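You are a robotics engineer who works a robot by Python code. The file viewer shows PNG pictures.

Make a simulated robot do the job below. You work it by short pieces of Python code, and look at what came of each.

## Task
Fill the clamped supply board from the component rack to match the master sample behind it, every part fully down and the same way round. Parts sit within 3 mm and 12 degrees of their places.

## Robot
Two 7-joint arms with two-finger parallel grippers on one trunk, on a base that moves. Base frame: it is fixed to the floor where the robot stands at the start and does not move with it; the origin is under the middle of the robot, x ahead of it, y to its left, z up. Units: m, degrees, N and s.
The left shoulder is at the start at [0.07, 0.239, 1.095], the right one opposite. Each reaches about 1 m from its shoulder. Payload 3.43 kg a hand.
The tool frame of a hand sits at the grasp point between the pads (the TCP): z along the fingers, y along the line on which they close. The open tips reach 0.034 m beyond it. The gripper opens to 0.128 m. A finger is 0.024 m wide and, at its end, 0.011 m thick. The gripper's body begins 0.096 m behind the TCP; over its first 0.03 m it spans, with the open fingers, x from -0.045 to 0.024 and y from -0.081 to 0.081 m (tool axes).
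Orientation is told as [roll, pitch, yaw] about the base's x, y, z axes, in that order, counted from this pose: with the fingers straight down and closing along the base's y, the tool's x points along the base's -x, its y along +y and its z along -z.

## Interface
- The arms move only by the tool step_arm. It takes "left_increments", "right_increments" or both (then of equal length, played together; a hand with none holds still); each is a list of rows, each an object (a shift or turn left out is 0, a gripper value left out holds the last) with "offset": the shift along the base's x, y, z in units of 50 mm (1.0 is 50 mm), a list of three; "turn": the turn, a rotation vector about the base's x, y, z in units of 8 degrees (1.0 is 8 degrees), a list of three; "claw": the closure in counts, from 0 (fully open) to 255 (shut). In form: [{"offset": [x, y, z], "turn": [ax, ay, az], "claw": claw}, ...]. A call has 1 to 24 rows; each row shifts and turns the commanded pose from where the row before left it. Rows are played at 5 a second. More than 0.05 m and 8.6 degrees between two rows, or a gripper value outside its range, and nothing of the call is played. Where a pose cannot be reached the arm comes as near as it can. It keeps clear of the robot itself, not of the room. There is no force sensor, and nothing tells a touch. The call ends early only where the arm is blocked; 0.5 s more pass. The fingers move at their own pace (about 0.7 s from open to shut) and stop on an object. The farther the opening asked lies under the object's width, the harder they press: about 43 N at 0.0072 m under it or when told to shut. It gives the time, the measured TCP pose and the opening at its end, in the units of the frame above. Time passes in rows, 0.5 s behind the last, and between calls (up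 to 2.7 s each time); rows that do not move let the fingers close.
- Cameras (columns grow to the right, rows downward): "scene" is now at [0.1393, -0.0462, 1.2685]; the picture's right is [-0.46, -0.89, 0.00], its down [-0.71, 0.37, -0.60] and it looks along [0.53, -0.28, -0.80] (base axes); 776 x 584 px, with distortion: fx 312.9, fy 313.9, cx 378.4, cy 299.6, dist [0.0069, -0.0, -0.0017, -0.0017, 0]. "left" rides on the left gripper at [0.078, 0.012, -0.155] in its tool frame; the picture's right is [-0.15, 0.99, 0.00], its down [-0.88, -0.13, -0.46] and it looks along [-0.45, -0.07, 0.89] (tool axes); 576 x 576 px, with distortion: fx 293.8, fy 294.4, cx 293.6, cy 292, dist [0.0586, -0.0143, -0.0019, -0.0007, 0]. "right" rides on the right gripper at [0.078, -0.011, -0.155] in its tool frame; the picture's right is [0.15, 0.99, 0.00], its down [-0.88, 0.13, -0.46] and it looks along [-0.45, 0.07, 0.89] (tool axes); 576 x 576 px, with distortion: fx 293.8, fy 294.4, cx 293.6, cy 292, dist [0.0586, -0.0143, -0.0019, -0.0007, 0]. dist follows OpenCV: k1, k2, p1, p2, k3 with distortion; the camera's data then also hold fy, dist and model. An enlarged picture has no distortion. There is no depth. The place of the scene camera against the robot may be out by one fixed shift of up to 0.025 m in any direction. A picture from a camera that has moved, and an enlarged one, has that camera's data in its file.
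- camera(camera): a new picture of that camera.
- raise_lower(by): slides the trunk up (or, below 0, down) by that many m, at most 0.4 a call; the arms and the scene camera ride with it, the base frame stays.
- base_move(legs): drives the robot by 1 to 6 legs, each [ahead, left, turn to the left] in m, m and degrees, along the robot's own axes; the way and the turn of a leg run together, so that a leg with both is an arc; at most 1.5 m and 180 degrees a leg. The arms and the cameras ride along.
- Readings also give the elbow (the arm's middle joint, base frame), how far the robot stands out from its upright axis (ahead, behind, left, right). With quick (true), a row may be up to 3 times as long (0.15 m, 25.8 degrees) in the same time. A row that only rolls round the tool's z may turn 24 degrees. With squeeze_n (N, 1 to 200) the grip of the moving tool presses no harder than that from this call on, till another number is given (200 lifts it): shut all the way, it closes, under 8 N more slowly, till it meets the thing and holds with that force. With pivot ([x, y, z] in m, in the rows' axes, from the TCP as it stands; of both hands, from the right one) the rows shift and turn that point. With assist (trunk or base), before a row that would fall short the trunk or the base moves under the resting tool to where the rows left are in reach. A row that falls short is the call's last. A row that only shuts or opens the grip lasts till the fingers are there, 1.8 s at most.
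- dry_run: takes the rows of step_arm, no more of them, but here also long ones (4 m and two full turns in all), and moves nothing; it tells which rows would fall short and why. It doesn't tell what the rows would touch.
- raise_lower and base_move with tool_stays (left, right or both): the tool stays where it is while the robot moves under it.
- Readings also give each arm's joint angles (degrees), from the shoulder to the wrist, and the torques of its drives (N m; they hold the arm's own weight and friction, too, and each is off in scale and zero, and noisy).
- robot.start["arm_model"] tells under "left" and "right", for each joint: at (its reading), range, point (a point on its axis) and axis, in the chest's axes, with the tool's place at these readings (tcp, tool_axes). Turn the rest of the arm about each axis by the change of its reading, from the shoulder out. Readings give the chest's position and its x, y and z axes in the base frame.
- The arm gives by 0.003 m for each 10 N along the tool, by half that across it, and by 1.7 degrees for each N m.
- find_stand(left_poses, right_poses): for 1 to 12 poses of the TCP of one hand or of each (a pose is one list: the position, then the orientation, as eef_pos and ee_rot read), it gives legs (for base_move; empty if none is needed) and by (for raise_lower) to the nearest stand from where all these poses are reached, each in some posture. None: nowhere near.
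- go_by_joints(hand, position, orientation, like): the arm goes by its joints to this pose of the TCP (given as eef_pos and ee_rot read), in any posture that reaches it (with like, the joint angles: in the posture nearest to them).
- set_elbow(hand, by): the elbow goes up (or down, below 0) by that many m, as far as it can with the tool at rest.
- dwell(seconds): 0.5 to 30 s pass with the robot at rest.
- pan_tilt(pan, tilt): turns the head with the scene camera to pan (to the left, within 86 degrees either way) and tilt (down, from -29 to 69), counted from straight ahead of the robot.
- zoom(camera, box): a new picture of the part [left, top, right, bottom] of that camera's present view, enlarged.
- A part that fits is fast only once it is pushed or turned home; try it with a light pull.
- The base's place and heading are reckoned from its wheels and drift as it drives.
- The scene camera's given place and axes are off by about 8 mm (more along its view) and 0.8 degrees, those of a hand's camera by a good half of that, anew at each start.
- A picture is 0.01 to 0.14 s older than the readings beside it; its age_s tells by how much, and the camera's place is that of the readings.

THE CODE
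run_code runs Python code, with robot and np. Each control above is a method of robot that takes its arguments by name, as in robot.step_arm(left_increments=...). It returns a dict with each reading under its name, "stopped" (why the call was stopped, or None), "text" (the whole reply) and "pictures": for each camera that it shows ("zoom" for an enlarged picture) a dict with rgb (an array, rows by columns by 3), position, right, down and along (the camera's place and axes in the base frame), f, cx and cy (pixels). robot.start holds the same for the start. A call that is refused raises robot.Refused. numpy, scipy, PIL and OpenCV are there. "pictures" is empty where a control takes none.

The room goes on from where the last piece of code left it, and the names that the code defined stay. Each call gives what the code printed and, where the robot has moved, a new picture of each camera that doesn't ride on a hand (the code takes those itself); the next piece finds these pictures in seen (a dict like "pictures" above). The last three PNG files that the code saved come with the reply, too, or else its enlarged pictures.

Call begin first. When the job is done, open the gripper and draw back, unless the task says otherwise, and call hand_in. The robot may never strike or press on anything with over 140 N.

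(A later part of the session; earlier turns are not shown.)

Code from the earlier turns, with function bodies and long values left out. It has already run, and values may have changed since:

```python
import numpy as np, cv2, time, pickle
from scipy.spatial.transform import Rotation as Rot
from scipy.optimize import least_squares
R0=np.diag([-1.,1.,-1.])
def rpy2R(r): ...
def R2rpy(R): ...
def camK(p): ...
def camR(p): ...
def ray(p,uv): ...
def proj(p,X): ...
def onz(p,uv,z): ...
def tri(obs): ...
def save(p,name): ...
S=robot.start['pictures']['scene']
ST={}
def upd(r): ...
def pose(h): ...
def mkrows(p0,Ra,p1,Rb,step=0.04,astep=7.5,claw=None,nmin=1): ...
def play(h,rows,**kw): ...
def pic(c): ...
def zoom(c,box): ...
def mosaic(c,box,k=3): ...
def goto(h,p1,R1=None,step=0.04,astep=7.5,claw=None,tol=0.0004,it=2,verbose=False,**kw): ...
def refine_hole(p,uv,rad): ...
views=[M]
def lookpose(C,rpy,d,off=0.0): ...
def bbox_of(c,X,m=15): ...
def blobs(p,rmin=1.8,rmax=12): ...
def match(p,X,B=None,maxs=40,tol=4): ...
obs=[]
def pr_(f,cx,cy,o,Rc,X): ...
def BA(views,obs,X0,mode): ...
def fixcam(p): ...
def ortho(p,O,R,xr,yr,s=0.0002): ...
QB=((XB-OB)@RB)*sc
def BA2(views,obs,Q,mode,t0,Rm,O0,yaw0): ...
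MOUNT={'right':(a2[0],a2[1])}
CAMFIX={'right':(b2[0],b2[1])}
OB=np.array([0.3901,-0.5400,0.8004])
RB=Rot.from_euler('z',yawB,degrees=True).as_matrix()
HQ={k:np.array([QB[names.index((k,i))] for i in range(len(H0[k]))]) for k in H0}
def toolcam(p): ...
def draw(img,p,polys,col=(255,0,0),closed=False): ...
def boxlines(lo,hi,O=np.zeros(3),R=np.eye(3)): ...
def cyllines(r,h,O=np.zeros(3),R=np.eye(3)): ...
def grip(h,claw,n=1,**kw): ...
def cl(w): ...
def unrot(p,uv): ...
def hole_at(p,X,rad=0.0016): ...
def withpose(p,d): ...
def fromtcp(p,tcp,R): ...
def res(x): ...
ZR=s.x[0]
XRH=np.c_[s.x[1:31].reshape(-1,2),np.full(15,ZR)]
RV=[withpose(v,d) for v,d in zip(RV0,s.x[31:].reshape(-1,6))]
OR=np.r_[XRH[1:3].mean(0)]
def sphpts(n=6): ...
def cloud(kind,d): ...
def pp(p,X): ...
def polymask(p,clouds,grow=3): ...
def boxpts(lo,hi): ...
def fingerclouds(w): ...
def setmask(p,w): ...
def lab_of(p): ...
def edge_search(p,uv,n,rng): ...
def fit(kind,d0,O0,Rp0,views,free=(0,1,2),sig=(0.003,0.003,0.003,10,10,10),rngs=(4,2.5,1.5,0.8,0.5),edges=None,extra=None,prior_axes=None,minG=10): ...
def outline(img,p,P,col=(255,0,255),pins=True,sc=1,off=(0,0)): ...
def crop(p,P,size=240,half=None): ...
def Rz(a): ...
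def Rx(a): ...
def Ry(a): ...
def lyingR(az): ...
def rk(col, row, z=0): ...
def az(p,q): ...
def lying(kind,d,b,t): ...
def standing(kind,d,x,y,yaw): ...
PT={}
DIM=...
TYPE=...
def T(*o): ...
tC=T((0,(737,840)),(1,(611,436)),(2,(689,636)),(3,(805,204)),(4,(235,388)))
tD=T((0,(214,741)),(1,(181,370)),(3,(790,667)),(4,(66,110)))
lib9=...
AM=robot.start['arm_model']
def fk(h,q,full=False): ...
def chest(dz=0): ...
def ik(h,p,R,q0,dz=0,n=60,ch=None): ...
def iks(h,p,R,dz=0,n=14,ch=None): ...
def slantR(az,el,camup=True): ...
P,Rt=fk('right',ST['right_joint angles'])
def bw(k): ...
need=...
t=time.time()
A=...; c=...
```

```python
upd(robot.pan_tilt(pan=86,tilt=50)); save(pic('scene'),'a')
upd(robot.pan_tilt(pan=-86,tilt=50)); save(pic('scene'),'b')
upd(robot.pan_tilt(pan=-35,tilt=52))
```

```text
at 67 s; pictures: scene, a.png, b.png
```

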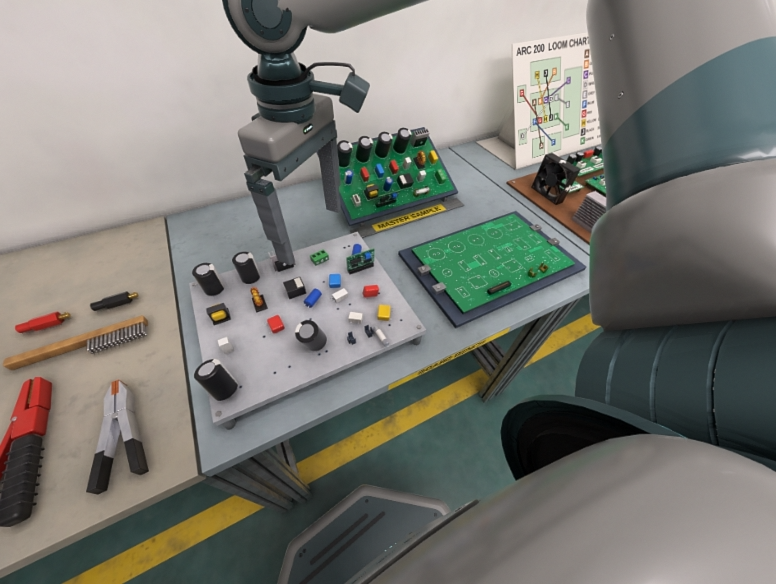

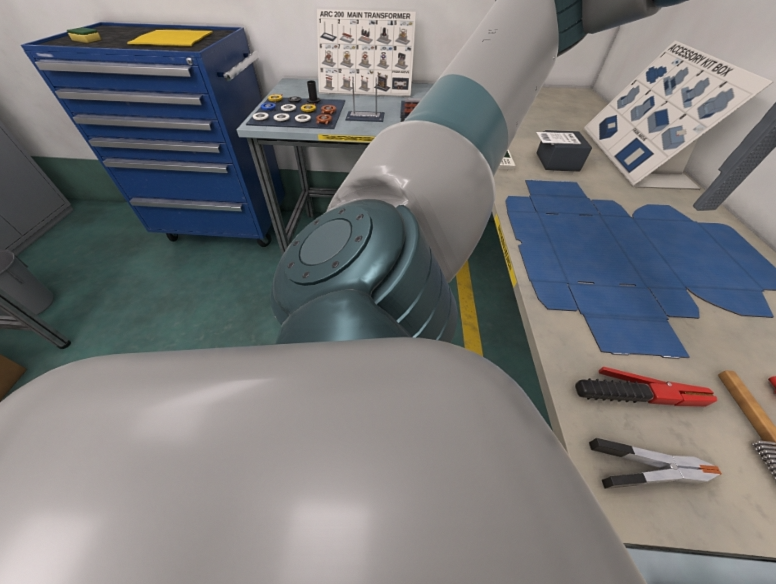

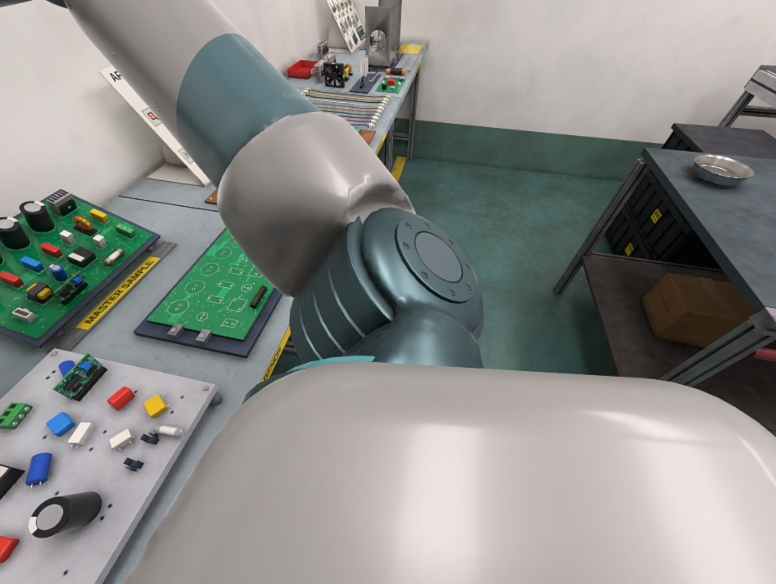

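```python
upd(robot.pan_tilt(pan=-86,tilt=50)); P=pic('scene')
f=onz(P,(556,291),0.0); print('foot',f)
v=ray(P,(645,150)); o=P['position']; tt=np.dot(f[:2]-o[:2],v[:2])/np.dot(v[:2],v[:2]); top=o+tt*v; print('top',top); e=onz(P,(753,312),top[2]); print('near corner',e)
upd(robot.pan_tilt(pan=-30,tilt=52))
if max(e[0],f[0])<-0.55:
    r=upd(robot.raise_lower(by=0.2)); r=upd(robot.base_move(legs=[[-0.08,0,0]])); print(r['text'])
```

```text
foot [-0.8282 -1.2961  0.    ]
top [-0.8185 -1.3032  0.7531]
near corner [-0.6972 -0.5575  0.7531]
clock: 75.4
left_eef_pos: [0.4216, 0.3247, 1.2782]
left_ee_rot: [0.0, 0.3, 0.0]
left_opening: 0.1282
left_joint angles: [117.1, 57.0, -89.2, 111.9, -67.0, 105.9, -121.8]
left_joint torques: [19.4, -5.66, 10.43, -3.49, -0.31, 0.23, 0.37]
left_elbow: [0.2215, 0.5814, 1.4141]
right_eef_pos: [0.4415, -0.2001, 1.1675]
right_ee_rot: [0.1, 0.2, 29.9]
right_opening: 0.1281
right_joint angles: [123.7, 40.6, -116.3, 117.0, 111.3, -76.7, 38.1]
right_joint torques: [19.86, -5.23, 8.66, -2.71, 0.07, -0.2, -0.11]
right_elbow: [0.2843, -0.4964, 1.4722]
trunk travel left (down, up): [-0.774, 0.166]
robot x, y, heading: [-0.0805, 0.0015, -0.1]
stands out: [0.576, 0.299, 0.655, 0.577]
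chest position: [-0.0735, 0.0007, 1.293]
chest axes: [[1.0, 0.0001, -0.0053], [-0.0001, 1.0, -0.0004], [0.0053, 0.0004, 1.0]]
head pan, tilt: [-29.9, 52.1]
at 75 s; pictures: scene
```

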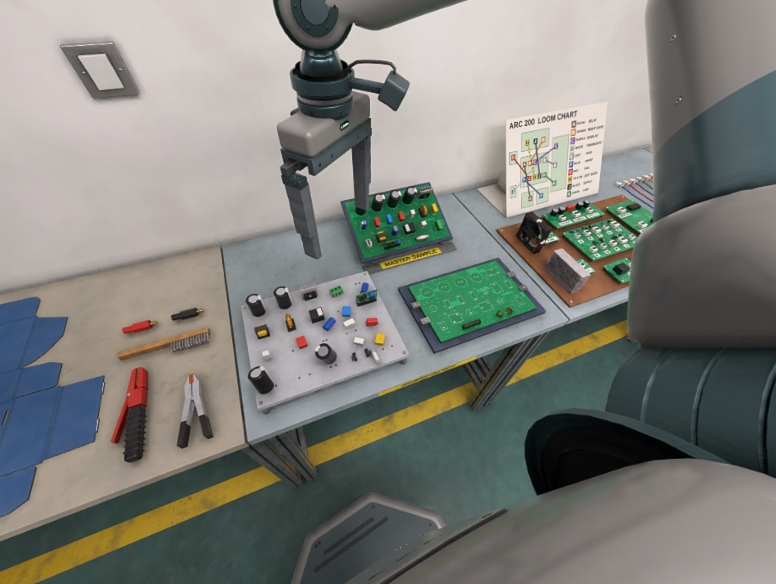

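```python
XBW=OB+QB@RB.T
lib10=r'''
def solvepose(p,X,uv,sp=0.001,sr=0.15,spx=0.4):
    """pose of the picture from 3D-2D pairs; the turn is taken about the TCP"""
    c=p['tcp']; o=p['position']; Rc=camR(p)
    def mk(x):
        Rd=Rot.from_rotvec(x[3:]).as_matrix(); return c+x[:3]+Rd@(o-c),Rd@Rc
    def res(x):
        o2,R2=mk(x); Xc=(X-o2)@R2; e=(np.c_[p['f']*Xc[:,0]/Xc[:,2]+p['cx'],p['f']*Xc[:,1]/Xc[:,2]+p['cy']]-uv)/spx
        n2=(e**2).sum(1)+1e-9; e=e*np.sqrt(np.log1p(n2/2)*2/n2)[:,None]
        return np.r_[e.ravel(),x[:3]/sp,x[3:]/np.radians(sr)]
    x=np.zeros(6); x0=np.median(uv-pp(p,X),axis=0)*np.linalg.norm(X.mean(0)-o)/p['f']; x[:3]=-Rc[:,:2]@x0
    x=least_squares(res,x,x_scale=[0.001]*3+[0.005]*3).x
    o2,R2=mk(x); t,Rm=MOUNT[p['cam']]; q=dict(p); R=R2@Rm.T
    q.update(position=o2,right=R2[:,0],down=R2[:,1],along=R2[:,2],R=R,tcp=o2-R@t)
    e=np.linalg.norm(pp(q,X)-uv,axis=1); q['inl']=int((e<1.2).sum()); q['err']=float(np.median(e)); return q
RS=0.0002; RX=(-0.0905,0.0995); RY=(-0.151,0.141)
def feat(img):
    g=img[...,0].astype(np.float32)*0.6+img[...,1].astype(np.float32)*0.4
    return cv2.GaussianBlur(g,(0,0),1.0)-cv2.GaussianBlur(g,(0,0),8)
def ref2w(cr):
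    cr=np.asarray(cr,float); return OB+np.c_[RX[1]-cr[:,1]*RS,RY[1]-cr[:,0]*RS,np.zeros(len(cr))]@RB.T
def locate(p,search=(0.006,0.0012),sp=0.003,sr=0.2):
    q=p; H,W=p['rgb'].shape[:2]
    for sr_ in search:
        F=feat(ortho(q,OB,RB,RX,RY,RS)); n=16; m=int(sr_/RS); X=[];U=[]
        uv=pp(q,ref2w(KP)); dep=(ref2w(KP)-q['position'])@q['along']
        for (c,r),u,dp in zip(KP,uv,dep):
            if dp<0.03 or not(14<u[0]<W-14 and 14<u[1]<H-14): continue
            r0,r1,c0,c1=max(0,r-n-m),min(F.shape[0],r+n+m+1),max(0,c-n-m),min(F.shape[1],c+n+m+1)
            M=cv2.matchTemplate(F[r0:r1,c0:c1],REFF[r-n:r+n+1,c-n:c+n+1],cv2.TM_CCOEFF_NORMED)
            _,mx,_,(j,i)=cv2.minMaxLoc(M)
            if mx<0.82 or i in (0,M.shape[0]-1) or j in (0,M.shape[1]-1): continue
            dj=0.5*(M[i,j-1]-M[i,j+1])/(M[i,j-1]-2*mx+M[i,j+1]); di=0.5*(M[i-1,j]-M[i+1,j])/(M[i-1,j]-2*mx+M[i+1,j])
            X.append((c,r)); U.append((c0+n+j+dj,r0+n+i+di))
        if len(X)<5: print('locate: few marks',len(X)); q=dict(q); q['inl']=0; q['err']=9; return q
        q=solvepose(p,ref2w(X),pp(q,ref2w(U)),sp,sr)
    return q
'''
open('lib10.py','w').write(lib10); exec(lib10)
ims=[]
for v,(idx,uv) in zip(views,obs):
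    q=solvepose(fixcam(v),XBW[idx],uv); q.pop('fy',None); setmask(q,0.128)
    im=ortho(q,OB,RB,RX,RY,RS).astype(np.float32)
    m=ortho({**q,'rgb':np.where((q['mask']==0)&(q['rgb'].max(2)>0),255,0).astype(np.uint8)},OB,RB,RX,RY,RS)
    m=cv2.erode(m,np.ones((15,15),np.uint8))>250
    im[~m]=np.nan; ims.append(im); print(q['inl'],round(q['err'],2),end='; ')
REF=np.nan_to_num(np.nanmedian(np.array(ims),axis=0)).astype(np.uint8); REFF=feat(REF); save(REF,'a')
mask=np.zeros(REF.shape[:2],np.uint8); mask[20:-20,20:-20]=255
def w2ref(x,y): return int((RY[1]-y)/RS),int((RX[1]-x)/RS)
cv2.rectangle(mask,w2ref(-0.060,0.082),w2ref(-0.09,0.010),0,-1); cv2.rectangle(mask,w2ref(-0.060,-0.028),w2ref(-0.09,-0.085),0,-1)
KP=cv2.goodFeaturesToTrack(REFF,700,0.02,18,mask=mask,blockSize=9).reshape(-1,2).astype(int); print(len(KP))
pickle.dump(dict(REF=REF,KP=KP,HQ=HQ,MOUNT=MOUNT,CAMFIX=CAMFIX,PT=PT,OB=OB,OR=OR,XRH=XRH),open('cal.pkl','wb'))
```

```text
37 0.04; 38 0.04; 35 0.03; 38 0.04; 37 0.04; 33 0.04; 38 0.03; 38 0.03; 38 0.05; 36 0.03; code26:49: RuntimeWarning: All-NaN slice encountered
  REF=np.nan_to_num(np.nanmedian(np.array(ims),axis=0)).astype(np.uint8); REFF=feat(REF); save(REF,'a')
321
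at 75 s; pictures: a.png
```

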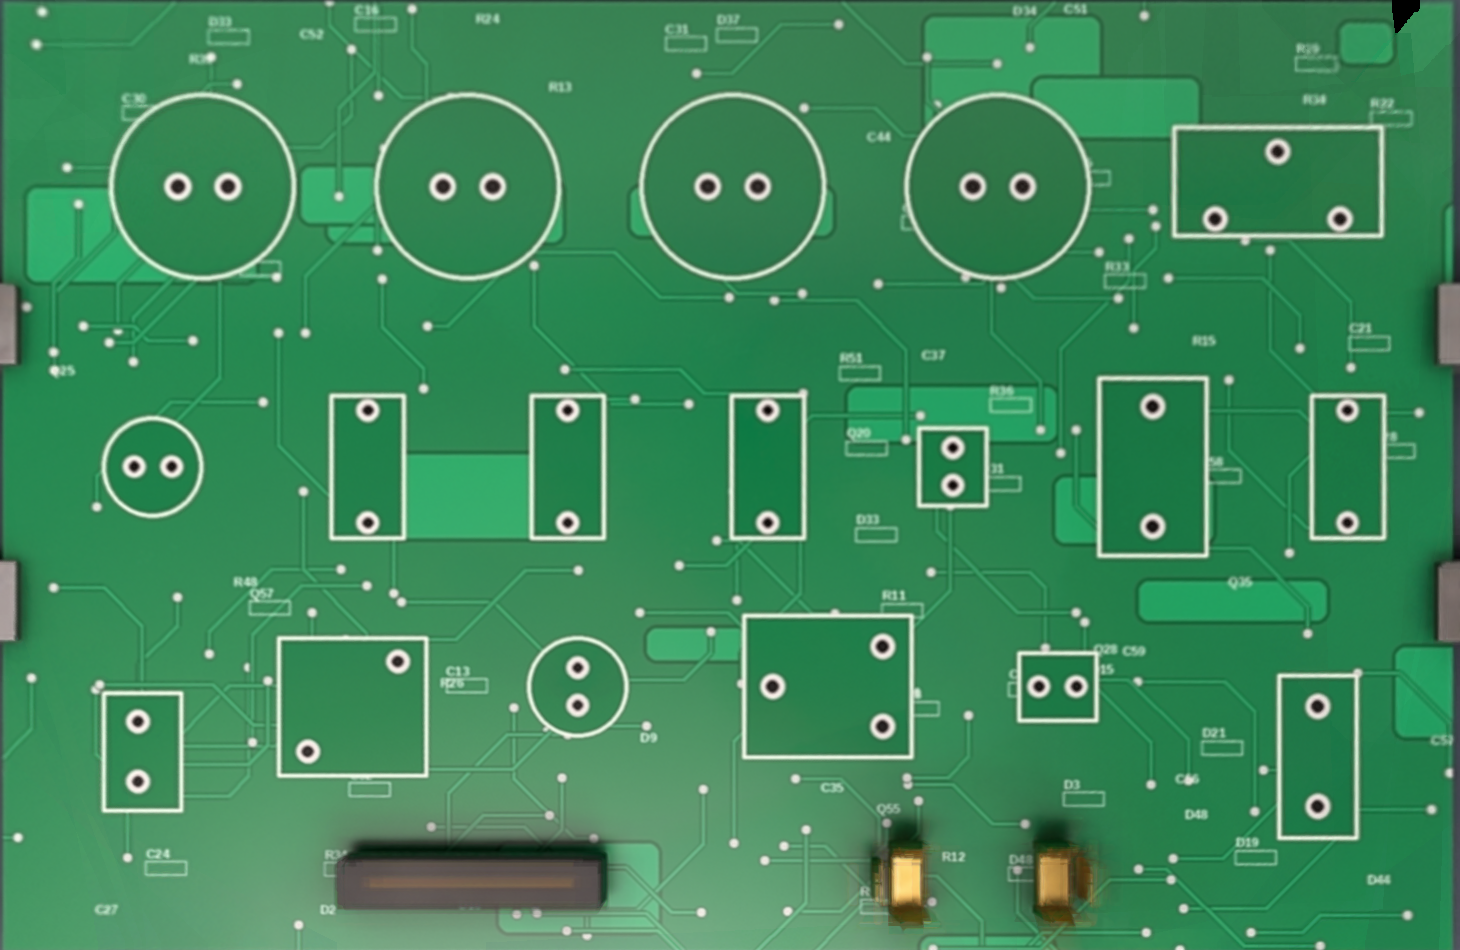

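```python
def wpic(h,box=None,k=None):
    p=zoom(h,box) if k is None else mosaic(h,box,k)
    p=fixcam(p); p.pop('fy',None)
    p['rtcp'],p['rR']=p['tcp'].copy(),p['R'].copy()
    return fromtcp(p,p['tcp']+OFF[h][0],OFF[h][1]@p['R'])
OFF={'right':[np.zeros(3),np.eye(3)]}
goto('right',[0.42,-0.50,1.02],rpy2R([0,0,-9]),it=0)
grip('right',cl(0.02))
goto('right',[0.40,-0.54,0.88],rpy2R([0,0,-9]),it=0)
print(ST['right_joint angles'],ST['chest position'])
BOX=[190,130,420,360]
def vloc():
    p=wpic('right',BOX); q=locate(p); return q
t=time.time(); q=vloc(); print(time.time()-t,q['inl'],q['err'],q['tcp'],(q['tcp']-q['rtcp'])*1000,Rot.from_matrix(q['R']@q['rR'].T).as_rotvec(degrees=True)); save(q,'a')
last=q['tcp']
for st in [None,None,(1,0,0),(1,0,0),(-1,0,0),(-1,0,0),(0,1,0),(0,1,0),(0,-1,0),(0,-1,0),(0,0,-1),(0,0,-1),(0,0,1),(0.4,0,0),(0,0.4,0),(0,0,-3),(0,0,-3)]:
    if st is None: upd(robot.dwell(seconds=0.7))
    else: play('right',[{'offset':[s_/50 for s_ in st]}])
    q=vloc(); print(st,((q['tcp']-last)*1000).round(2),'vis-read',((q['tcp']-q['rtcp'])*1000).round(2),R2rpy(q['R']).round(2),q['inl']); last=q['tcp']
```

```text
goto right err mm [ 2.7 -0.3 -2.3] deg 0.37
[95.7, 75.9, -124.5, 102.7, 84.3, -61.3, 36.9] [-0.0767, -0.0006, 1.2869]
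2.9749677181243896 169 0.048230009847979975 [ 0.4014 -0.5412  0.8798] [ 0.8672 -0.1966 -0.1811] [ 0.0941 -0.0438  0.015 ]
None [-0.21  0.39  0.34] vis-read [ 0.81 -0.11  0.04] [-0.14 -0.1  -9.06] 168
None [0.07 0.02 0.04] vis-read [ 0.77 -0.09  0.08] [-0.14 -0.1  -9.06] 168
(1, 0, 0) [ 1.32  0.25 -0.16] vis-read [ 0.1  -0.29  0.04] [-0.14 -0.1  -9.06] 167
(1, 0, 0) [ 0.7   0.83 -0.21] vis-read [ 0.45  0.26 -0.13] [-0.14 -0.1  -9.05] 164
(-1, 0, 0) [-1.09 -0.54 -0.23] vis-read [ 0.51  0.66 -0.43] [-0.14 -0.1  -9.07] 164
(-1, 0, 0) [-0.76  0.48 -0.16] vis-read [ 0.63 -0.57  0.22] [-0.14 -0.1  -9.06] 166
(0, 1, 0) [0.28 0.68 0.64] vis-read [-0.15  0.03  0.21] [-0.15 -0.09 -9.07] 165
(0, 1, 0) [-0.19  1.37 -0.28] vis-read [ 0.62 -0.71  0.15] [-0.14 -0.1  -9.07] 164
(0, -1, 0) [-0.4  -1.01 -0.32] vis-read [-0.01 -0.67 -0.63] [-0.14 -0.1  -9.05] 165
(0, -1, 0) [ 0.83 -0.66 -0.23] vis-read [ 0.42  0.34 -0.4 ] [-0.14 -0.09 -9.06] 164
(0, 0, -1) [ 0.06 -0.18 -1.24] vis-read [ 0.03  0.33 -0.62] [-0.13 -0.1  -9.06] 164
(0, 0, -1) [ 0.14  0.04 -0.08] vis-read [ 0.08  0.34 -0.64] [-0.14 -0.09 -9.07] 163
(0, 0, 1) [-0.08  0.01  0.05] vis-read [ 0.1   0.35 -0.65] [-0.14 -0.09 -9.06] 164
(0.4, 0, 0) [0.07 0.   0.03] vis-read [ 0.11  0.35 -0.67] [-0.14 -0.09 -9.06] 164
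(0, 0.4, 0) [ 0.01 -0.    0.03] vis-read [ 0.11  0.35 -0.69] [-0.14 -0.09 -9.06] 164
(0, 0, -3) [ 0.09  0.01 -2.27] vis-read [ 0.43 -0.3  -0.36] [-0.13 -0.08 -9.06] 162
(0, 0, -3) [ 0.13  0.06 -3.25] vis-read [-0.04 -0.23 -0.04] [-0.13 -0.07 -9.05] 159
at 90 s; pictures: scene, a.png
```

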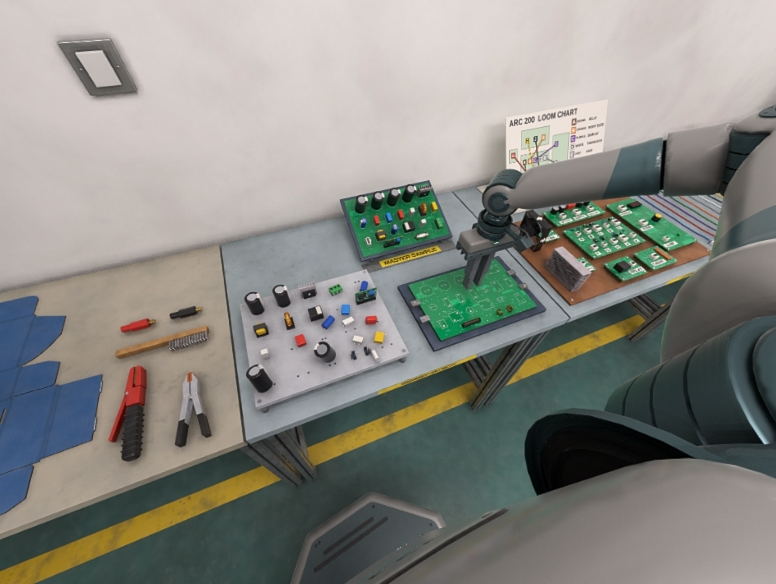

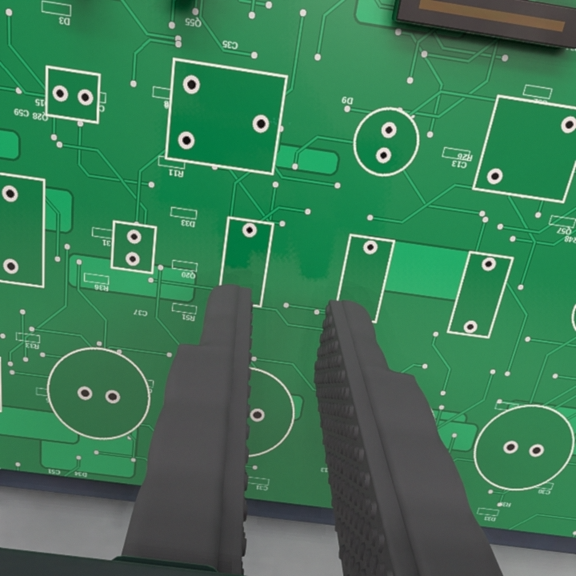

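```python
def rel(h,*steps,**kw):
    return play(h,[{'offset':[float(x)/50 for x in s_]} for s_ in steps],**kw)
def vloc():
    p=wpic('right',BOX); q=locate(p,search=(0.002,)); return q
q=vloc(); p0=q['tcp']; cmd=np.zeros(3)
for c_ in [(0,0),(0,0),(0,0),(0.5,0),(0.5,0),(0,0.5),(0,0.5),(-1,-1),(0,0)]:
    rel('right',(c_[0],c_[1],6),(0,0,0),(0,0,-3),(0,0,-3)); cmd[:2]+=c_
    q=vloc(); print(c_,'pos',((q['tcp']-p0)*1000).round(2),'err',((q['tcp']-p0)*1000-cmd).round(2))
for st in [(0,0,-2)]*5+[(0,0,2)]*3:
    rel('right',st); cmd+=st
    q=vloc(); print(st,'err',((q['tcp']-p0)*1000-cmd).round(2),ST['chest position'])
```

```text
(0, 0) pos [-0.64  0.25 -0.25] err [-0.64  0.25 -0.25]
(0, 0) pos [-0.44  0.42  0.51] err [-0.44  0.42  0.51]
(0, 0) pos [-0.13  0.27  0.68] err [-0.13  0.27  0.68]
(0.5, 0) pos [-0.12  0.11  0.48] err [-0.62  0.11  0.48]
(0.5, 0) pos [ 0.59 -0.2  -0.1 ] err [-0.41 -0.2  -0.1 ]
(0, 0.5) pos [ 0.46  1.03 -0.26] err [-0.54  0.53 -0.26]
(0, 0.5) pos [0.28 1.26 0.04] err [-0.72  0.26  0.04]
(-1, -1) pos [-0.64  0.62  0.38] err [-0.64  0.62  0.38]
(0, 0) pos [-0.32  0.47  0.69] err [-0.32  0.47  0.69]
(0, 0, -2) err [-0.79 -0.53  0.5 ] [-0.0762, 0.0006, 1.2912]
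(0, 0, -2) err [-0.46 -0.45  0.07] [-0.0762, 0.0007, 1.2912]
(0, 0, -2) err [-0.27 -0.51 -0.24] [-0.0762, 0.0007, 1.2912]
(0, 0, -2) err [-0.91 -0.16 -0.65] [-0.0762, 0.0007, 1.2912]
(0, 0, -2) err [-0.82 -0.38  0.05] [-0.0751, -0.0011, 1.2915]
(0, 0, 2) err [-0.75 -0.12 -0.01] [-0.0752, -0.0012, 1.2916]
(0, 0, 2) err [-0.7  -0.02 -0.14] [-0.0753, -0.0012, 1.2916]
(0, 0, 2) err [-0.69  0.04 -0.37] [-0.0752, -0.0012, 1.2916]
at 104 s; pictures: scene, 256_zoom.png, 258_zoom.png, 260_zoom.png
```

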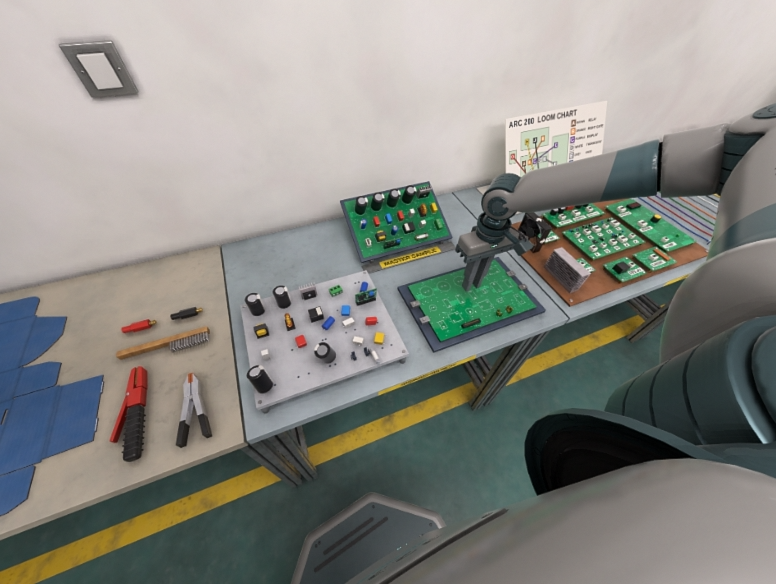

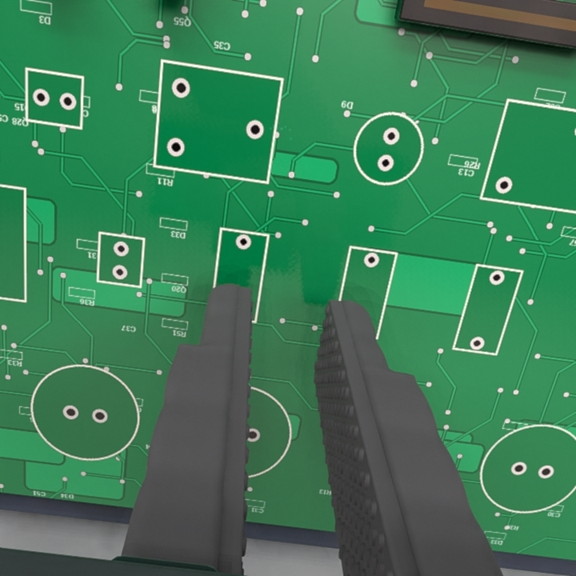

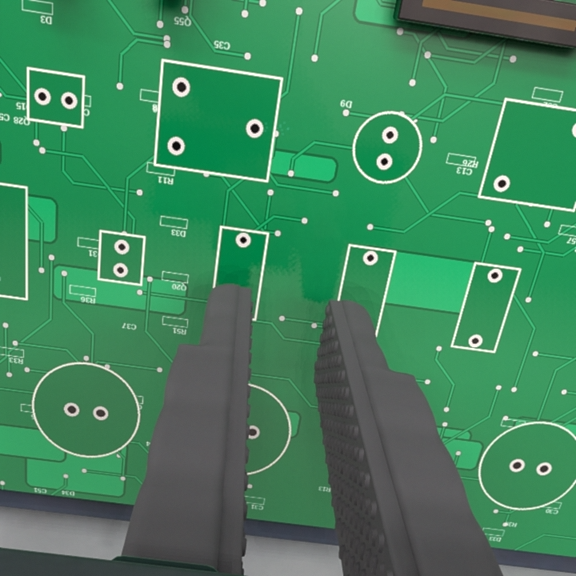

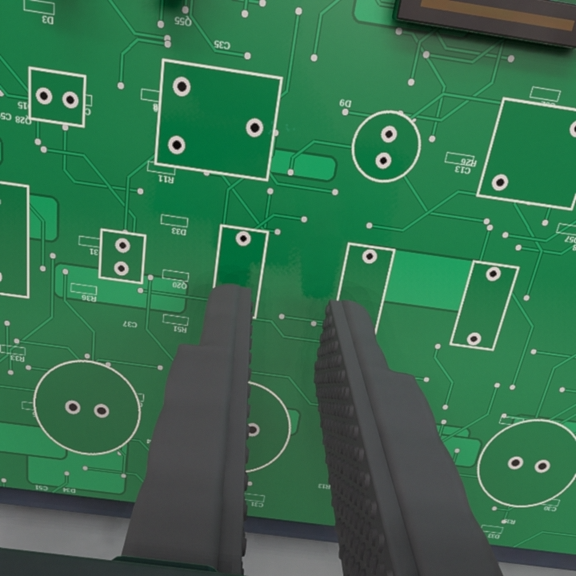

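```python
lib11=r'''
CMD={}
def resync(h):
    p,R=pose(h); CMD[h]=[p+OFF[h][0],OFF[h][1]@R]
def go(p1,R1=None,h='right',step=0.04,astep=7.5,nmin=1,**kw):
    p,R=CMD[h]; R1=R if R1 is None else R1; p1=np.array(p1,float)
    r=play(h,mkrows(p,R,p1,R1,step,astep,nmin=nmin),**kw); CMD[h]=[p1.copy(),R1.copy()]
    pm,Rm=pose(h); e=pm+OFF[h][0]-p1; a=np.degrees(Rot.from_matrix(Rm@R1.T).magnitude())
    if r['stopped']: resync(h); raise RuntimeError('stopped: '+str(r['stopped']))
    if np.linalg.norm(e)>0.012 or a>2.5: print(r['text']); raise RuntimeError('far off %s %.1f'%(e*1000,a))
    return e*1000
def gorel(d,h='right',**kw): return go(CMD[h][0]+np.array(d)/1000,None,h,**kw)
def byjoints(p1,R1,like=None,h='right'):
    kw={} if like is None else {'like':[float(x) for x in like]}
    r=upd(robot.go_by_joints(hand=h,position=[float(x) for x in np.array(p1)-OFF[h][0]],orientation=[float(x) for x in R2rpy(R1)],**kw))
    if r['stopped']: resync(h); raise RuntimeError('stopped: '+str(r['stopped']))
    CMD[h]=[np.array(p1,float),R1.copy()]
    print('byjoints err',((pose(h)[0]+OFF[h][0]-p1)*1000).round(1),ST[h+'_joint angles'])
def jaws(w,h='right',force=None):
    kw={} if force is None else {'squeeze_n':force}
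    r=grip(h,cl(w),**kw); return r[h+'_opening']
def creases(kind,R,O,campos):
    """sharp box edges between two faces that both face the camera"""
    if kind!='box': return None
    def f0(d):
        l,w,h,r=d; hs=np.array([l,w,h])/2; c=R.T@(campos-O)-[0,0,h/2]; E=[]
        for a in range(3):
            for b in range(a+1,3):
                if abs(c[a])>hs[a]+0.12*np.linalg.norm(c) and abs(c[b])>hs[b]+0.12*np.linalg.norm(c):
                    k=3-a-b; p=np.zeros(3); p[a]=np.sign(c[a])*(hs[a]-0.29*r); p[b]=np.sign(c[b])*(hs[b]-0.29*r)
                    p0=p.copy();p1=p.copy();p0[k]=-hs[k]+r+0.001;p1[k]=hs[k]-r-0.001; E.append([p0+[0,0,h/2],p1+[0,0,h/2]])
        return np.array(E).reshape(-1,2,3)
    return f0
def tzoom(h,Xt,half):
    """enlarged picture around a point of the tool frame"""
    t,Rm=MOUNT[h]; xc=Rm.T@(np.array(Xt)-t); u=293.8*xc[0]/xc[2]+293.6; v=294.4*xc[1]/xc[2]+292; n=max(48,half*294/xc[2])
    return wpic(h,[u-n,v-n,u+n,v+n])
def inhand(IH,h='right',sig=(0.0015,0.0004,0.0012,0.7,4,0.7),rngs=(2.5,1.5,0.8,0.5),useprior=None):
    P=useprior or IH
    p=toolcam(tzoom(h,P['O']+P['R'][:,2]*P['d'][2]/2,max(P['d'][:3])*0.5+0.018)); p['tcp']=np.zeros(3); p['R']=np.eye(3)
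    setmask(p,ST[h+'_opening']-0.0006)
    ed=P.get('edges') or (creases(P['kind'],P['R'],P['O'],p['position']) if P['d'][3]<0.0015 else None)
    F=fit(P['kind'],P['d'],P['O'],P['R'],[p],free=(),sig=sig,rngs=rngs,prior_axes=np.eye(3),edges=ed)
    N=dict(P); N.update(O=F['O'],R=F['R']); 
    print('in hand: O',(N['O']*1000).round(2),'shift',(F['x'][:3]*1000).round(2),'turn',np.degrees(F['x'][3:6]).round(2),'med',round(F['med'],2),F['n'])
    im=p['rgb'].copy(); outline(im,p,N)
    if ed is not None: draw(im,p,[N['O']+e@N['R'].T for e in ed(N['d'])],(0,255,255))
    return N,im,p
def totool(P,tcp,R):
    N=dict(P); N.update(O=R.T@(P['O']-tcp),R=R.T@P['R']); return N
def toworld(IH,tcp,R):
    N=dict(IH); N.update(O=tcp+R@IH['O'],R=R@IH['R']); return N
def toolfor(IH,O,Rp):
    R=Rp@IH['R'].T; return O-R@IH['O'],R
def side(*ims,h=520):
    return np.hstack([cv2.resize(i,(int(i.shape[1]*h/i.shape[0]),h),interpolation=cv2.INTER_AREA) for i in [(x['rgb'] if isinstance(x,dict) else x) for x in ims]])
def szoom(X,half=0.05):
    p=pic('scene'); u,v=proj(p,np.array(X)+SOFF); n=max(49,half*313/np.linalg.norm(X-p['position']))
    return zoom('scene',[u-n*776/584,v-n,u+n*776/584,v+n])
SOFF=np.zeros(3)
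'''
open('lib11.py','w').write(lib11); exec(lib11)
OFF['right'][0]=np.array([0.0003,0,-0.0002])
q=vloc(); CMD['right']=[p0+cmd/1000+np.array([-0.00055,0,0]),q['R'].copy()]
print((CMD['right'][0]-q['tcp'])*1000)
PINS={'film':[(-0.01125,0),(0.01125,0)],'wh':[(-0.00375,0),(0.00375,0)],'bc':[(-0.00375,0),(0.00375,0)],'conn':[(-0.006,0),(0.006,0)],'term':[(-0.01,0),(0.01,0)],'C':[(-0.005,0),(0.005,0)]}
for k in PT:
    if TYPE[k] in PINS: PT[k]['pins']=PINS[TYPE[k]]
P=PT['wh2']; P.update(d=np.array(DIM['wh'])/1000,O=OR+RB@np.array([0,0.1304,0]),R=RB@Rz(90))
Rv=RB@R0
go(CMD['right'][0]+[0,0,0.11]); 
gp=P['O']+[0,0,0.013+0.034]
print(go([gp[0],gp[1],0.98],Rv)); print(jaws(0.03))
print(go(gp+[0,0,0.03]))
p=tzoom('right',[0,0,0.06],0.05); setmask(p,ST['right_opening'])
F=fit(P['kind'],P['d'],P['O'],P['R'],[p],free=(),sig=(0.002,0.002,0.0003,0.2,0.2,2),prior_axes=RB,rngs=(2.5,1.5,0.8,0.5)); print(F['x'][:3]*1000,np.degrees(F['x'][3:]),F['med'])
im=p['rgb'].copy(); outline(im,p,F); save(side(im,szoom(P['O']+[0,0,0.03])),'a')
```

```text
[ 0.1437 -0.0175  0.3805]
[-1.7866  0.5813 -1.5   ]
0.0301
[-0.9866 -0.8187  0.0299]
[-0.9522 -0.5311 -0.0067] [-0.034  -0.0118  0.1259] 0.03794268094171141
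at 112 s; pictures: scene, a.png
```

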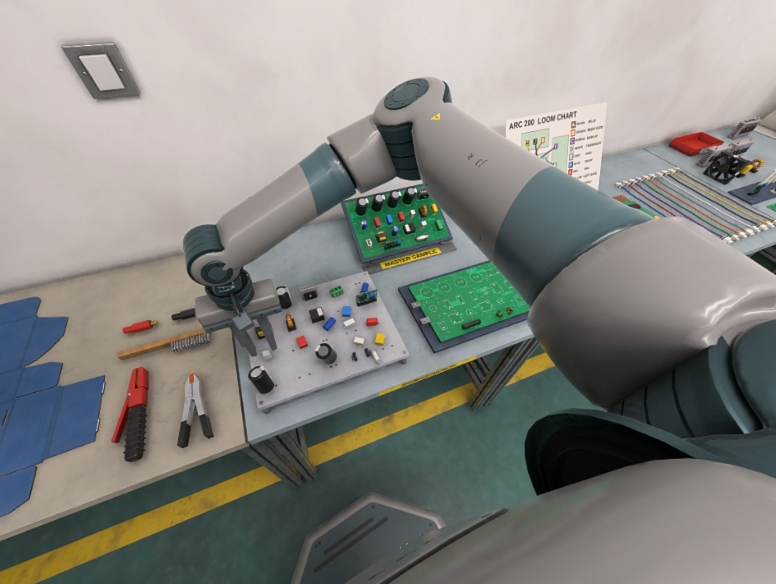

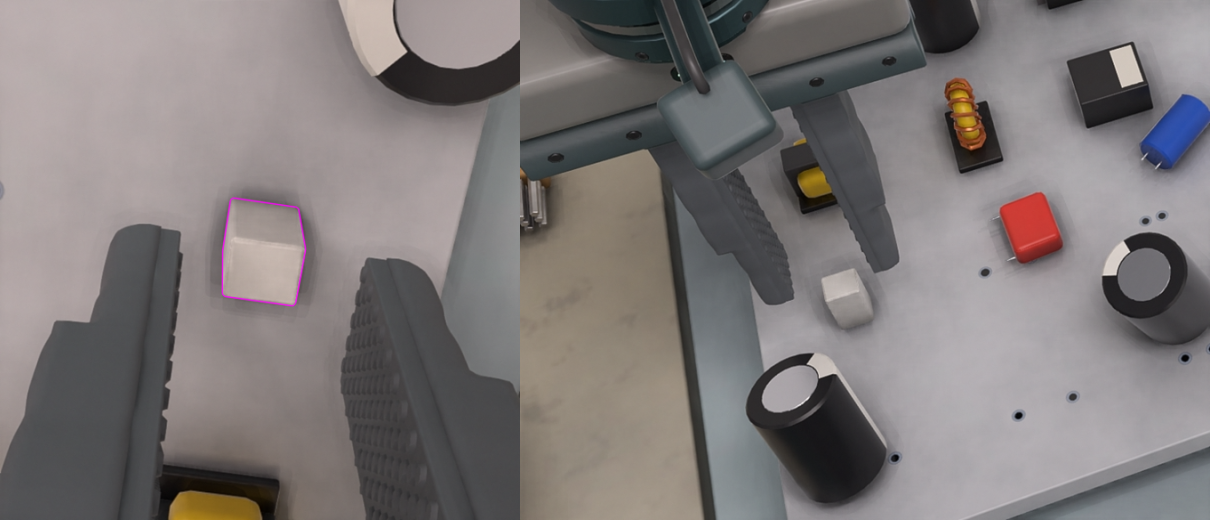

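```python
d=(F['O']+[0,0,0.047]-p['tcp'])*1000; print(d)
gorel(d,nmin=4)
p=tzoom('right',[0,0,0.035],0.035); setmask(p,ST['right_opening'])
F=fit(P['kind'],P['d'],F['O'],P['R'],[p],free=(),sig=(0.002,0.002,0.0003,0.2,0.2,2),prior_axes=RB,rngs=(1.5,0.8,0.5)); IH=totool(F,p['tcp'],p['R']); print(IH['O']*1000)
r=grip('right',255,squeeze_n=25); print(r['right_opening']); r=upd(robot.dwell(seconds=0.5)); print(r['right_opening'])
gorel([0,0,8],nmin=4); gorel([0,0,40],nmin=3); print(ST['right_opening'])
IH['O'][1]=0
IH,im,_=inhand(IH)
save(side(im,szoom(CMD['right'][0]-[0,0,0.04])),'a')
```

```text
[ -0.257    0.4029 -30.0437]
[-0.3182 -0.3285 46.321 ]
0.013
0.013
0.013
in hand: O [-0.32 -0.02 46.46] shift [ 0.   -0.02  0.14] turn [ 0.02  0.12 -0.05] med 0.03 63
at 117 s; pictures: scene, a.png
```

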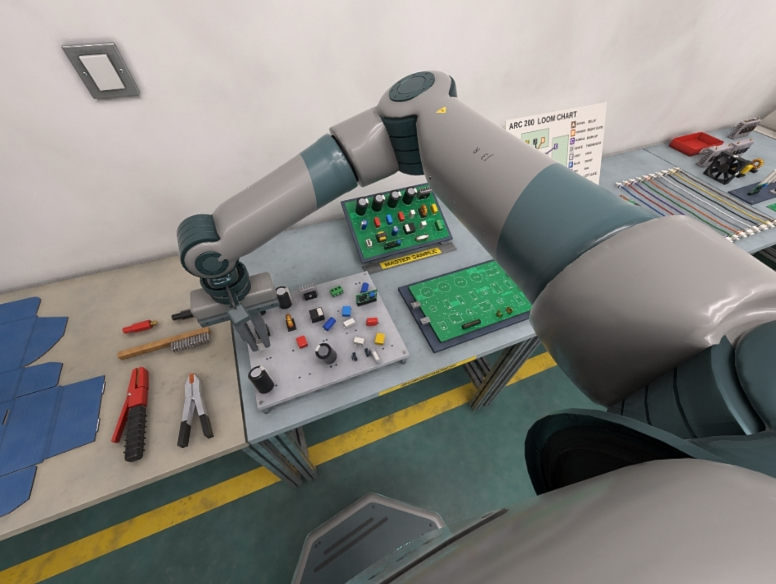

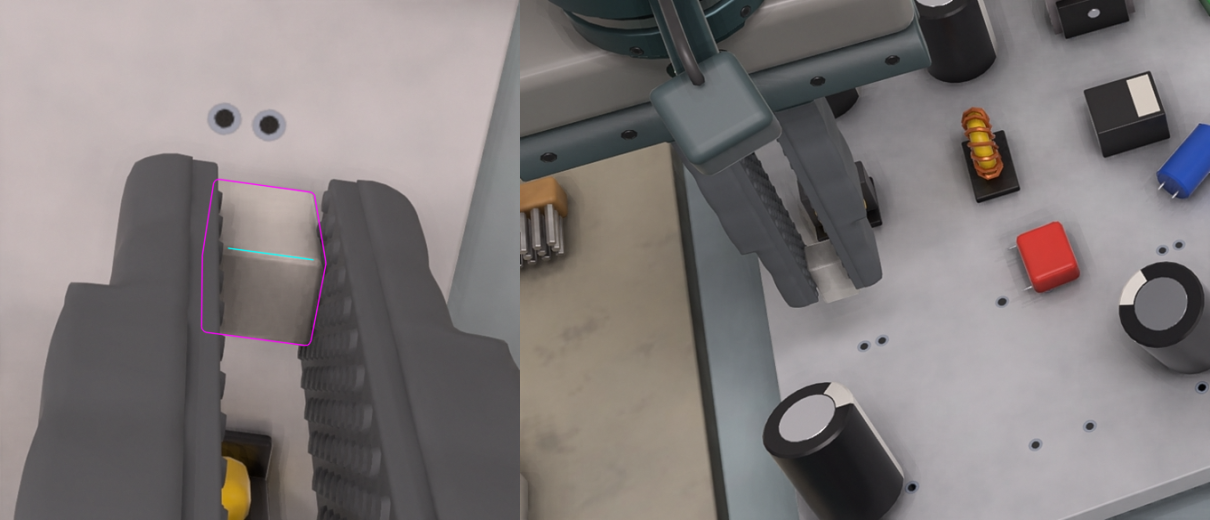

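```python
lib12=r'''
def bw(k): return OB+RB@HQ[k].mean(0)
def look(IH,h='right',half=0.07,search=(0.003,0.001)):
    p=tzoom(h,IH['O'],half); q=locate(p,search=search)
    if q['inl']<8: raise RuntimeError('no fix')
    return q
def perr(IH,q,O,Rp):
    """pin tips and base against the seat, in board axes (mm), and the turn (deg)"""
    W=toworld(IH,q['tcp'],q['R']); tip=W['O']-W['R'][:,2]*0.003
    e=RB.T@(tip-O)*1000; e[2]=(W['O'][2]-O[2])*1000
    return e,RB.T@Rot.from_matrix(W['R']@Rp.T).as_rotvec(degrees=True)
def servo(IH,O,Rp,hz=7.5,h='right',tol=0.3,n=6):
    hist=[]
    for i in range(n):
        q=look(IH,h); e,a=perr(IH,q,O,Rp); print('servo',e.round(2),a.round(2),q['inl'])
        Wc=toworld(IH,*CMD[h]); Wa=toworld(IH,q['tcp'],q['R'])
        hist.append(Wa['O']-Wc['O']); bias=np.mean(hist[-3:],axis=0); dR=q['R']@CMD[h][1].T
        if np.hypot(*e[:2])<tol and abs(e[2]-hz)<1.0 and np.abs(a).max()<0.4 and i>0: break
        if i==n-1: break
        t,R=toolfor(IH,O+[0,0,hz/1000]-bias,dR.T@Rp)
        go(t+[0,0,0.003],R,h); go(t,R,h,nmin=2)
    return q
def down(IH,O,Rp,dz,h='right',nmin=2,chk=True):
    gorel([0,0,-dz],h,nmin=nmin)
    q=look(IH,h,search=(0.0025,)); e,a=perr(IH,q,O,Rp); lag=RB.T@(q['tcp']-CMD[h][0])*1000
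    print('down',dz,'-> seat err',e.round(2),a.round(2),'lag',lag.round(2),'open',ST[h+'_opening'])
    return q,e,lag
'''
open('lib12.py','w').write(lib12); exec(lib12)
O=bw('whB'); Rp=RB@Rz(90)
t,R=toolfor(IH,O,Rp); print(R2rpy(R))
go([CMD['right'][0][0],CMD['right'][0][1],0.98])
go([t[0],t[1],0.98],R); go(t+[0,0,0.03]); go(t+[0,0,0.011],nmin=2)
IH,im,_=inhand(IH)
q=servo(IH,O,Rp)
im2=q['rgb'].copy(); outline(im2,q,toworld(IH,q['tcp'],q['R']))
save(side(im,im2),'a'); save(szoom(O+[0,0,0.01]),'b')
```

```text
[ 0.0523 -0.0178 -8.8199]
in hand: O [-0.34  0.03 46.9 ] shift [-0.02  0.05  0.44] turn [ 0.02  2.03 -0.01] med 0.07 74
servo [-0.5  -0.15 10.71] [0.18 2.31 0.22] 93
servo [0.61 0.31 7.54] [-0.15  0.03  0.2 ] 92
servo [-0.17  0.3   6.67] [-0.11  0.08 -0.29] 88
servo [0.35 0.41 7.85] [ 0.4  -0.04  0.21] 91
servo [ 0.14 -0.1   6.93] [-0.2  -0.26 -0.28] 92
at 130 s; pictures: scene, a.png, b.png
```

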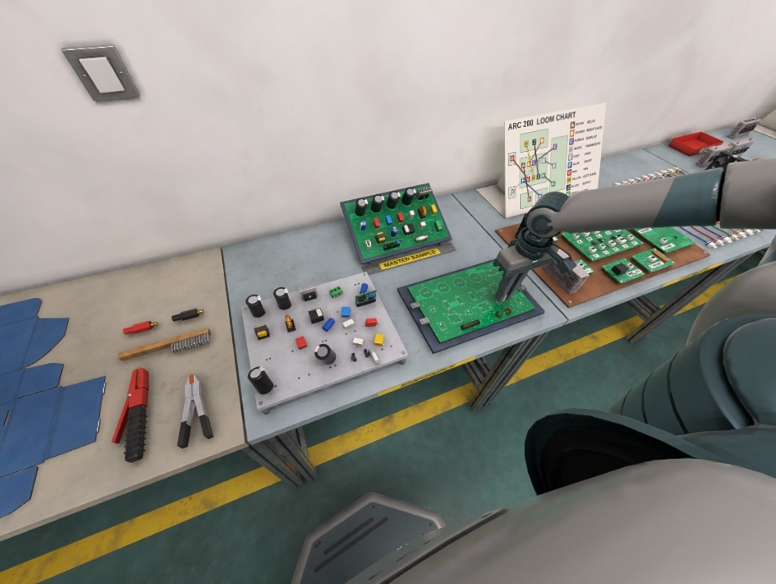

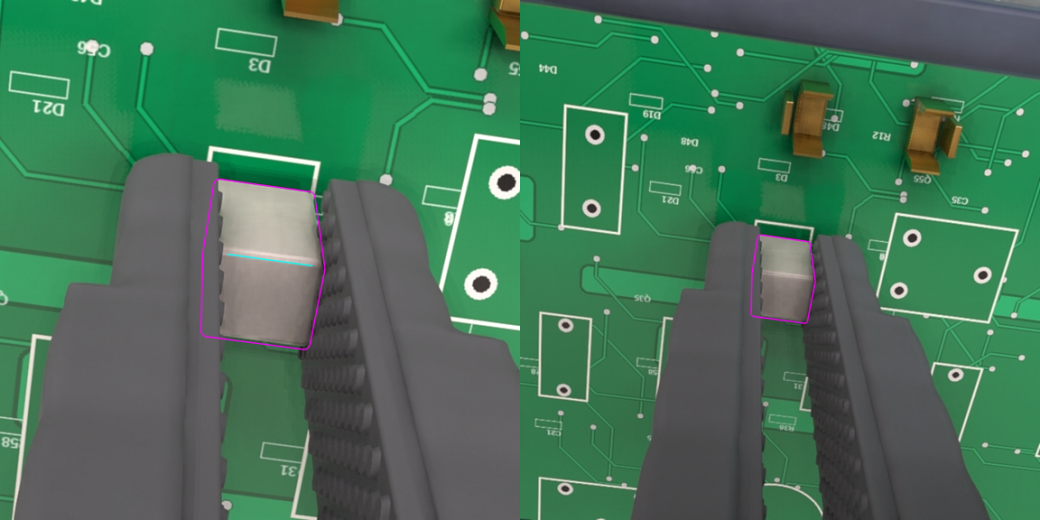

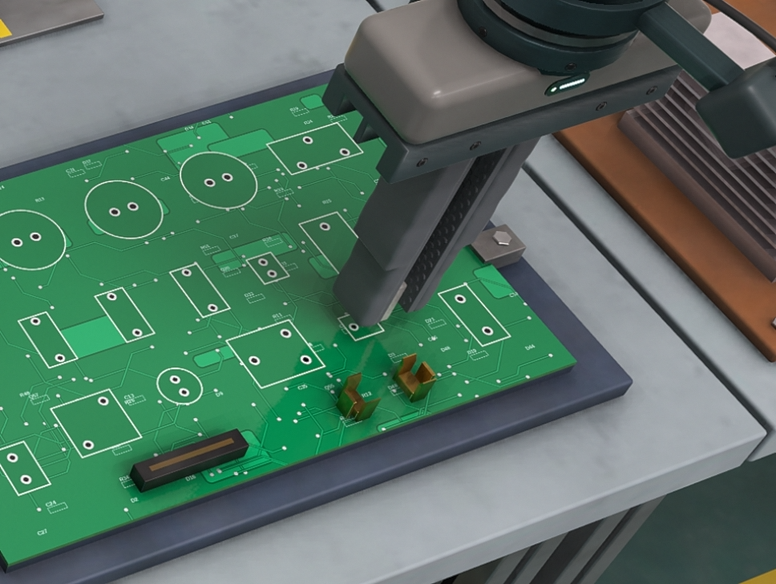

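```python
for dz in (2,2,2):
    q,e,lag=down(IH,O,Rp,dz)
    if lag[2]>1.5: break
N,im,_=inhand(IH)
print(perr(N,q,O,Rp))
save(side(im,szoom(O+[0,0,0.01],0.03)),'a')
```

```text
down 2 -> seat err [-0.44  0.67  5.34] [-0.23 -0.28 -0.27] lag [-0.34  0.86 -0.24] open 0.013
down 2 -> seat err [-0.48  0.41  3.67] [-0.22 -0.24 -0.28] lag [-0.35  0.59  0.09] open 0.013
down 2 -> seat err [-0.12  0.09  1.59] [-0.22 -0.29 -0.28] lag [-0.04  0.27  0.01] open 0.013
in hand: O [ 0.61  0.08 47.58] shift [0.95 0.05 0.68] turn [ 0.04  2.55 -0.09] med 0.06 76
(array([-1.1758,  0.1384,  0.8697]), array([-0.2633,  2.2593, -0.1954]))
at 132 s; pictures: scene, a.png
```

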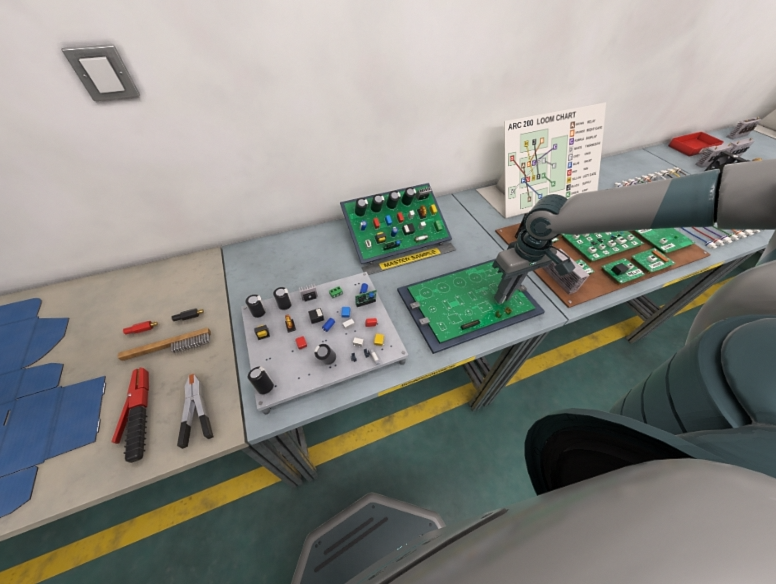

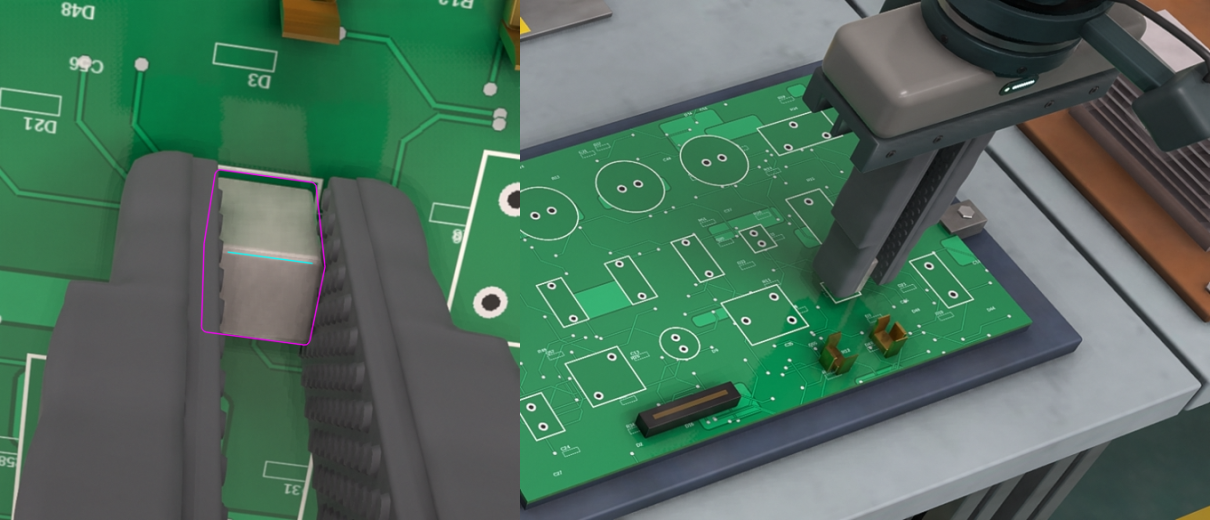

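```python
for dz in (2,2,2,2):
    q,e,lag=down(IH,O,Rp,dz)
    print(ST['right_joint torques'])
    if lag[2]>3.5: break
N,im,_=inhand(IH,rngs=(0.6,0.5))
print(perr(N,q,O,Rp))
save(im,'a')
```

```text
down 2 -> seat err [-0.01  0.07 -0.64] [-0.16 -0.31 -0.29] lag [ 0.06  0.21 -0.22] open 0.013
[8.24, 0.41, 6.64, 0.15, -0.01, -0.44, -0.2]
down 2 -> seat err [-0.02  0.07 -0.65] [-0.21 -0.3  -0.29] lag [0.06 0.24 1.78] open 0.013
[6.58, -0.18, 6.16, 0.37, -0.02, 0.01, -0.15]
down 2 -> seat err [-0.01  0.08 -0.67] [-0.27 -0.26 -0.32] lag [0.11 0.31 3.75] open 0.013
[5.57, -0.95, 5.29, 0.25, 0.06, 0.04, -0.16]
in hand: O [-0.22  0.07 47.62] shift [0.12 0.04 0.72] turn [ 0.04  0.56 -0.07] med 0.14 74
(array([-0.131 ,  0.1142, -1.3971]), array([-0.3084,  0.3031, -0.2524]))
at 134 s; pictures: scene, a.png
```

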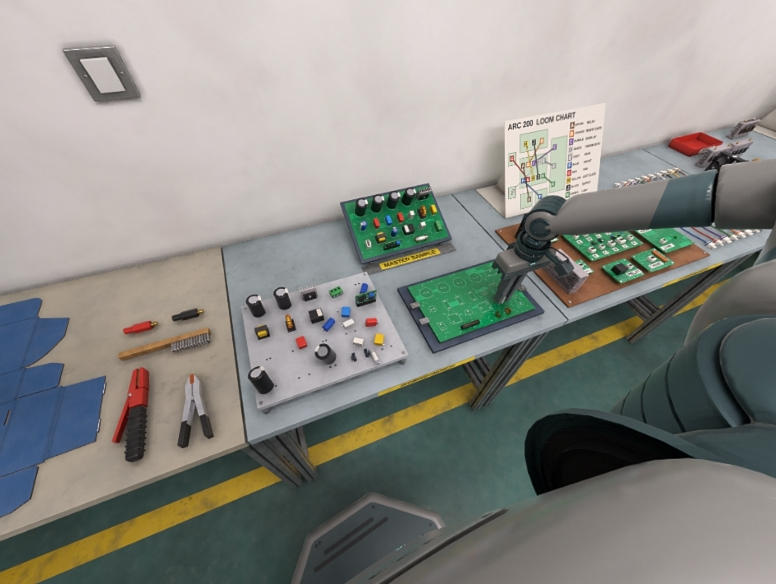

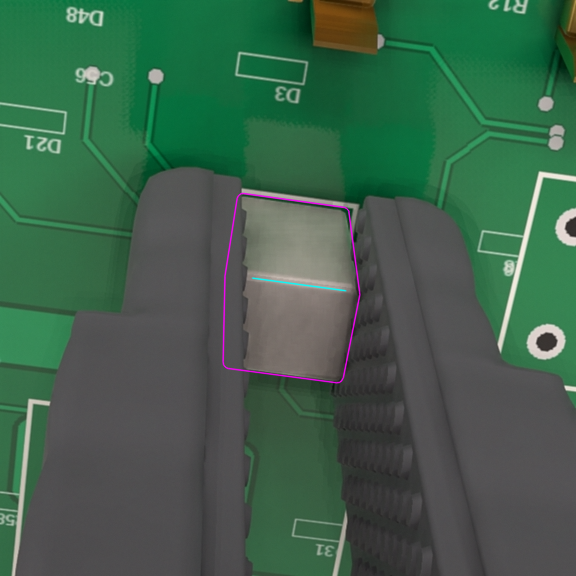

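```python
IH['O'][2]=0.04625
for dz in (-3.5,-1.5,-1.0):
    q,e,lag=down(IH,O,Rp,dz)
    if e[2]>1: break
save(q,'a')
```

```text
down -3.5 -> seat err [-0.03  0.11  0.  ] [-0.27 -0.29 -0.26] lag [0.08 0.34 0.28] open 0.013
down -1.5 -> seat err [-0.04  0.06  0.51] [-0.2  -0.25 -0.27] lag [ 0.1   0.22 -0.71] open 0.013
down -1.0 -> seat err [-0.05  0.06  1.46] [-0.19 -0.26 -0.29] lag [ 0.09  0.22 -0.76] open 0.013
at 136 s; pictures: scene, a.png
```

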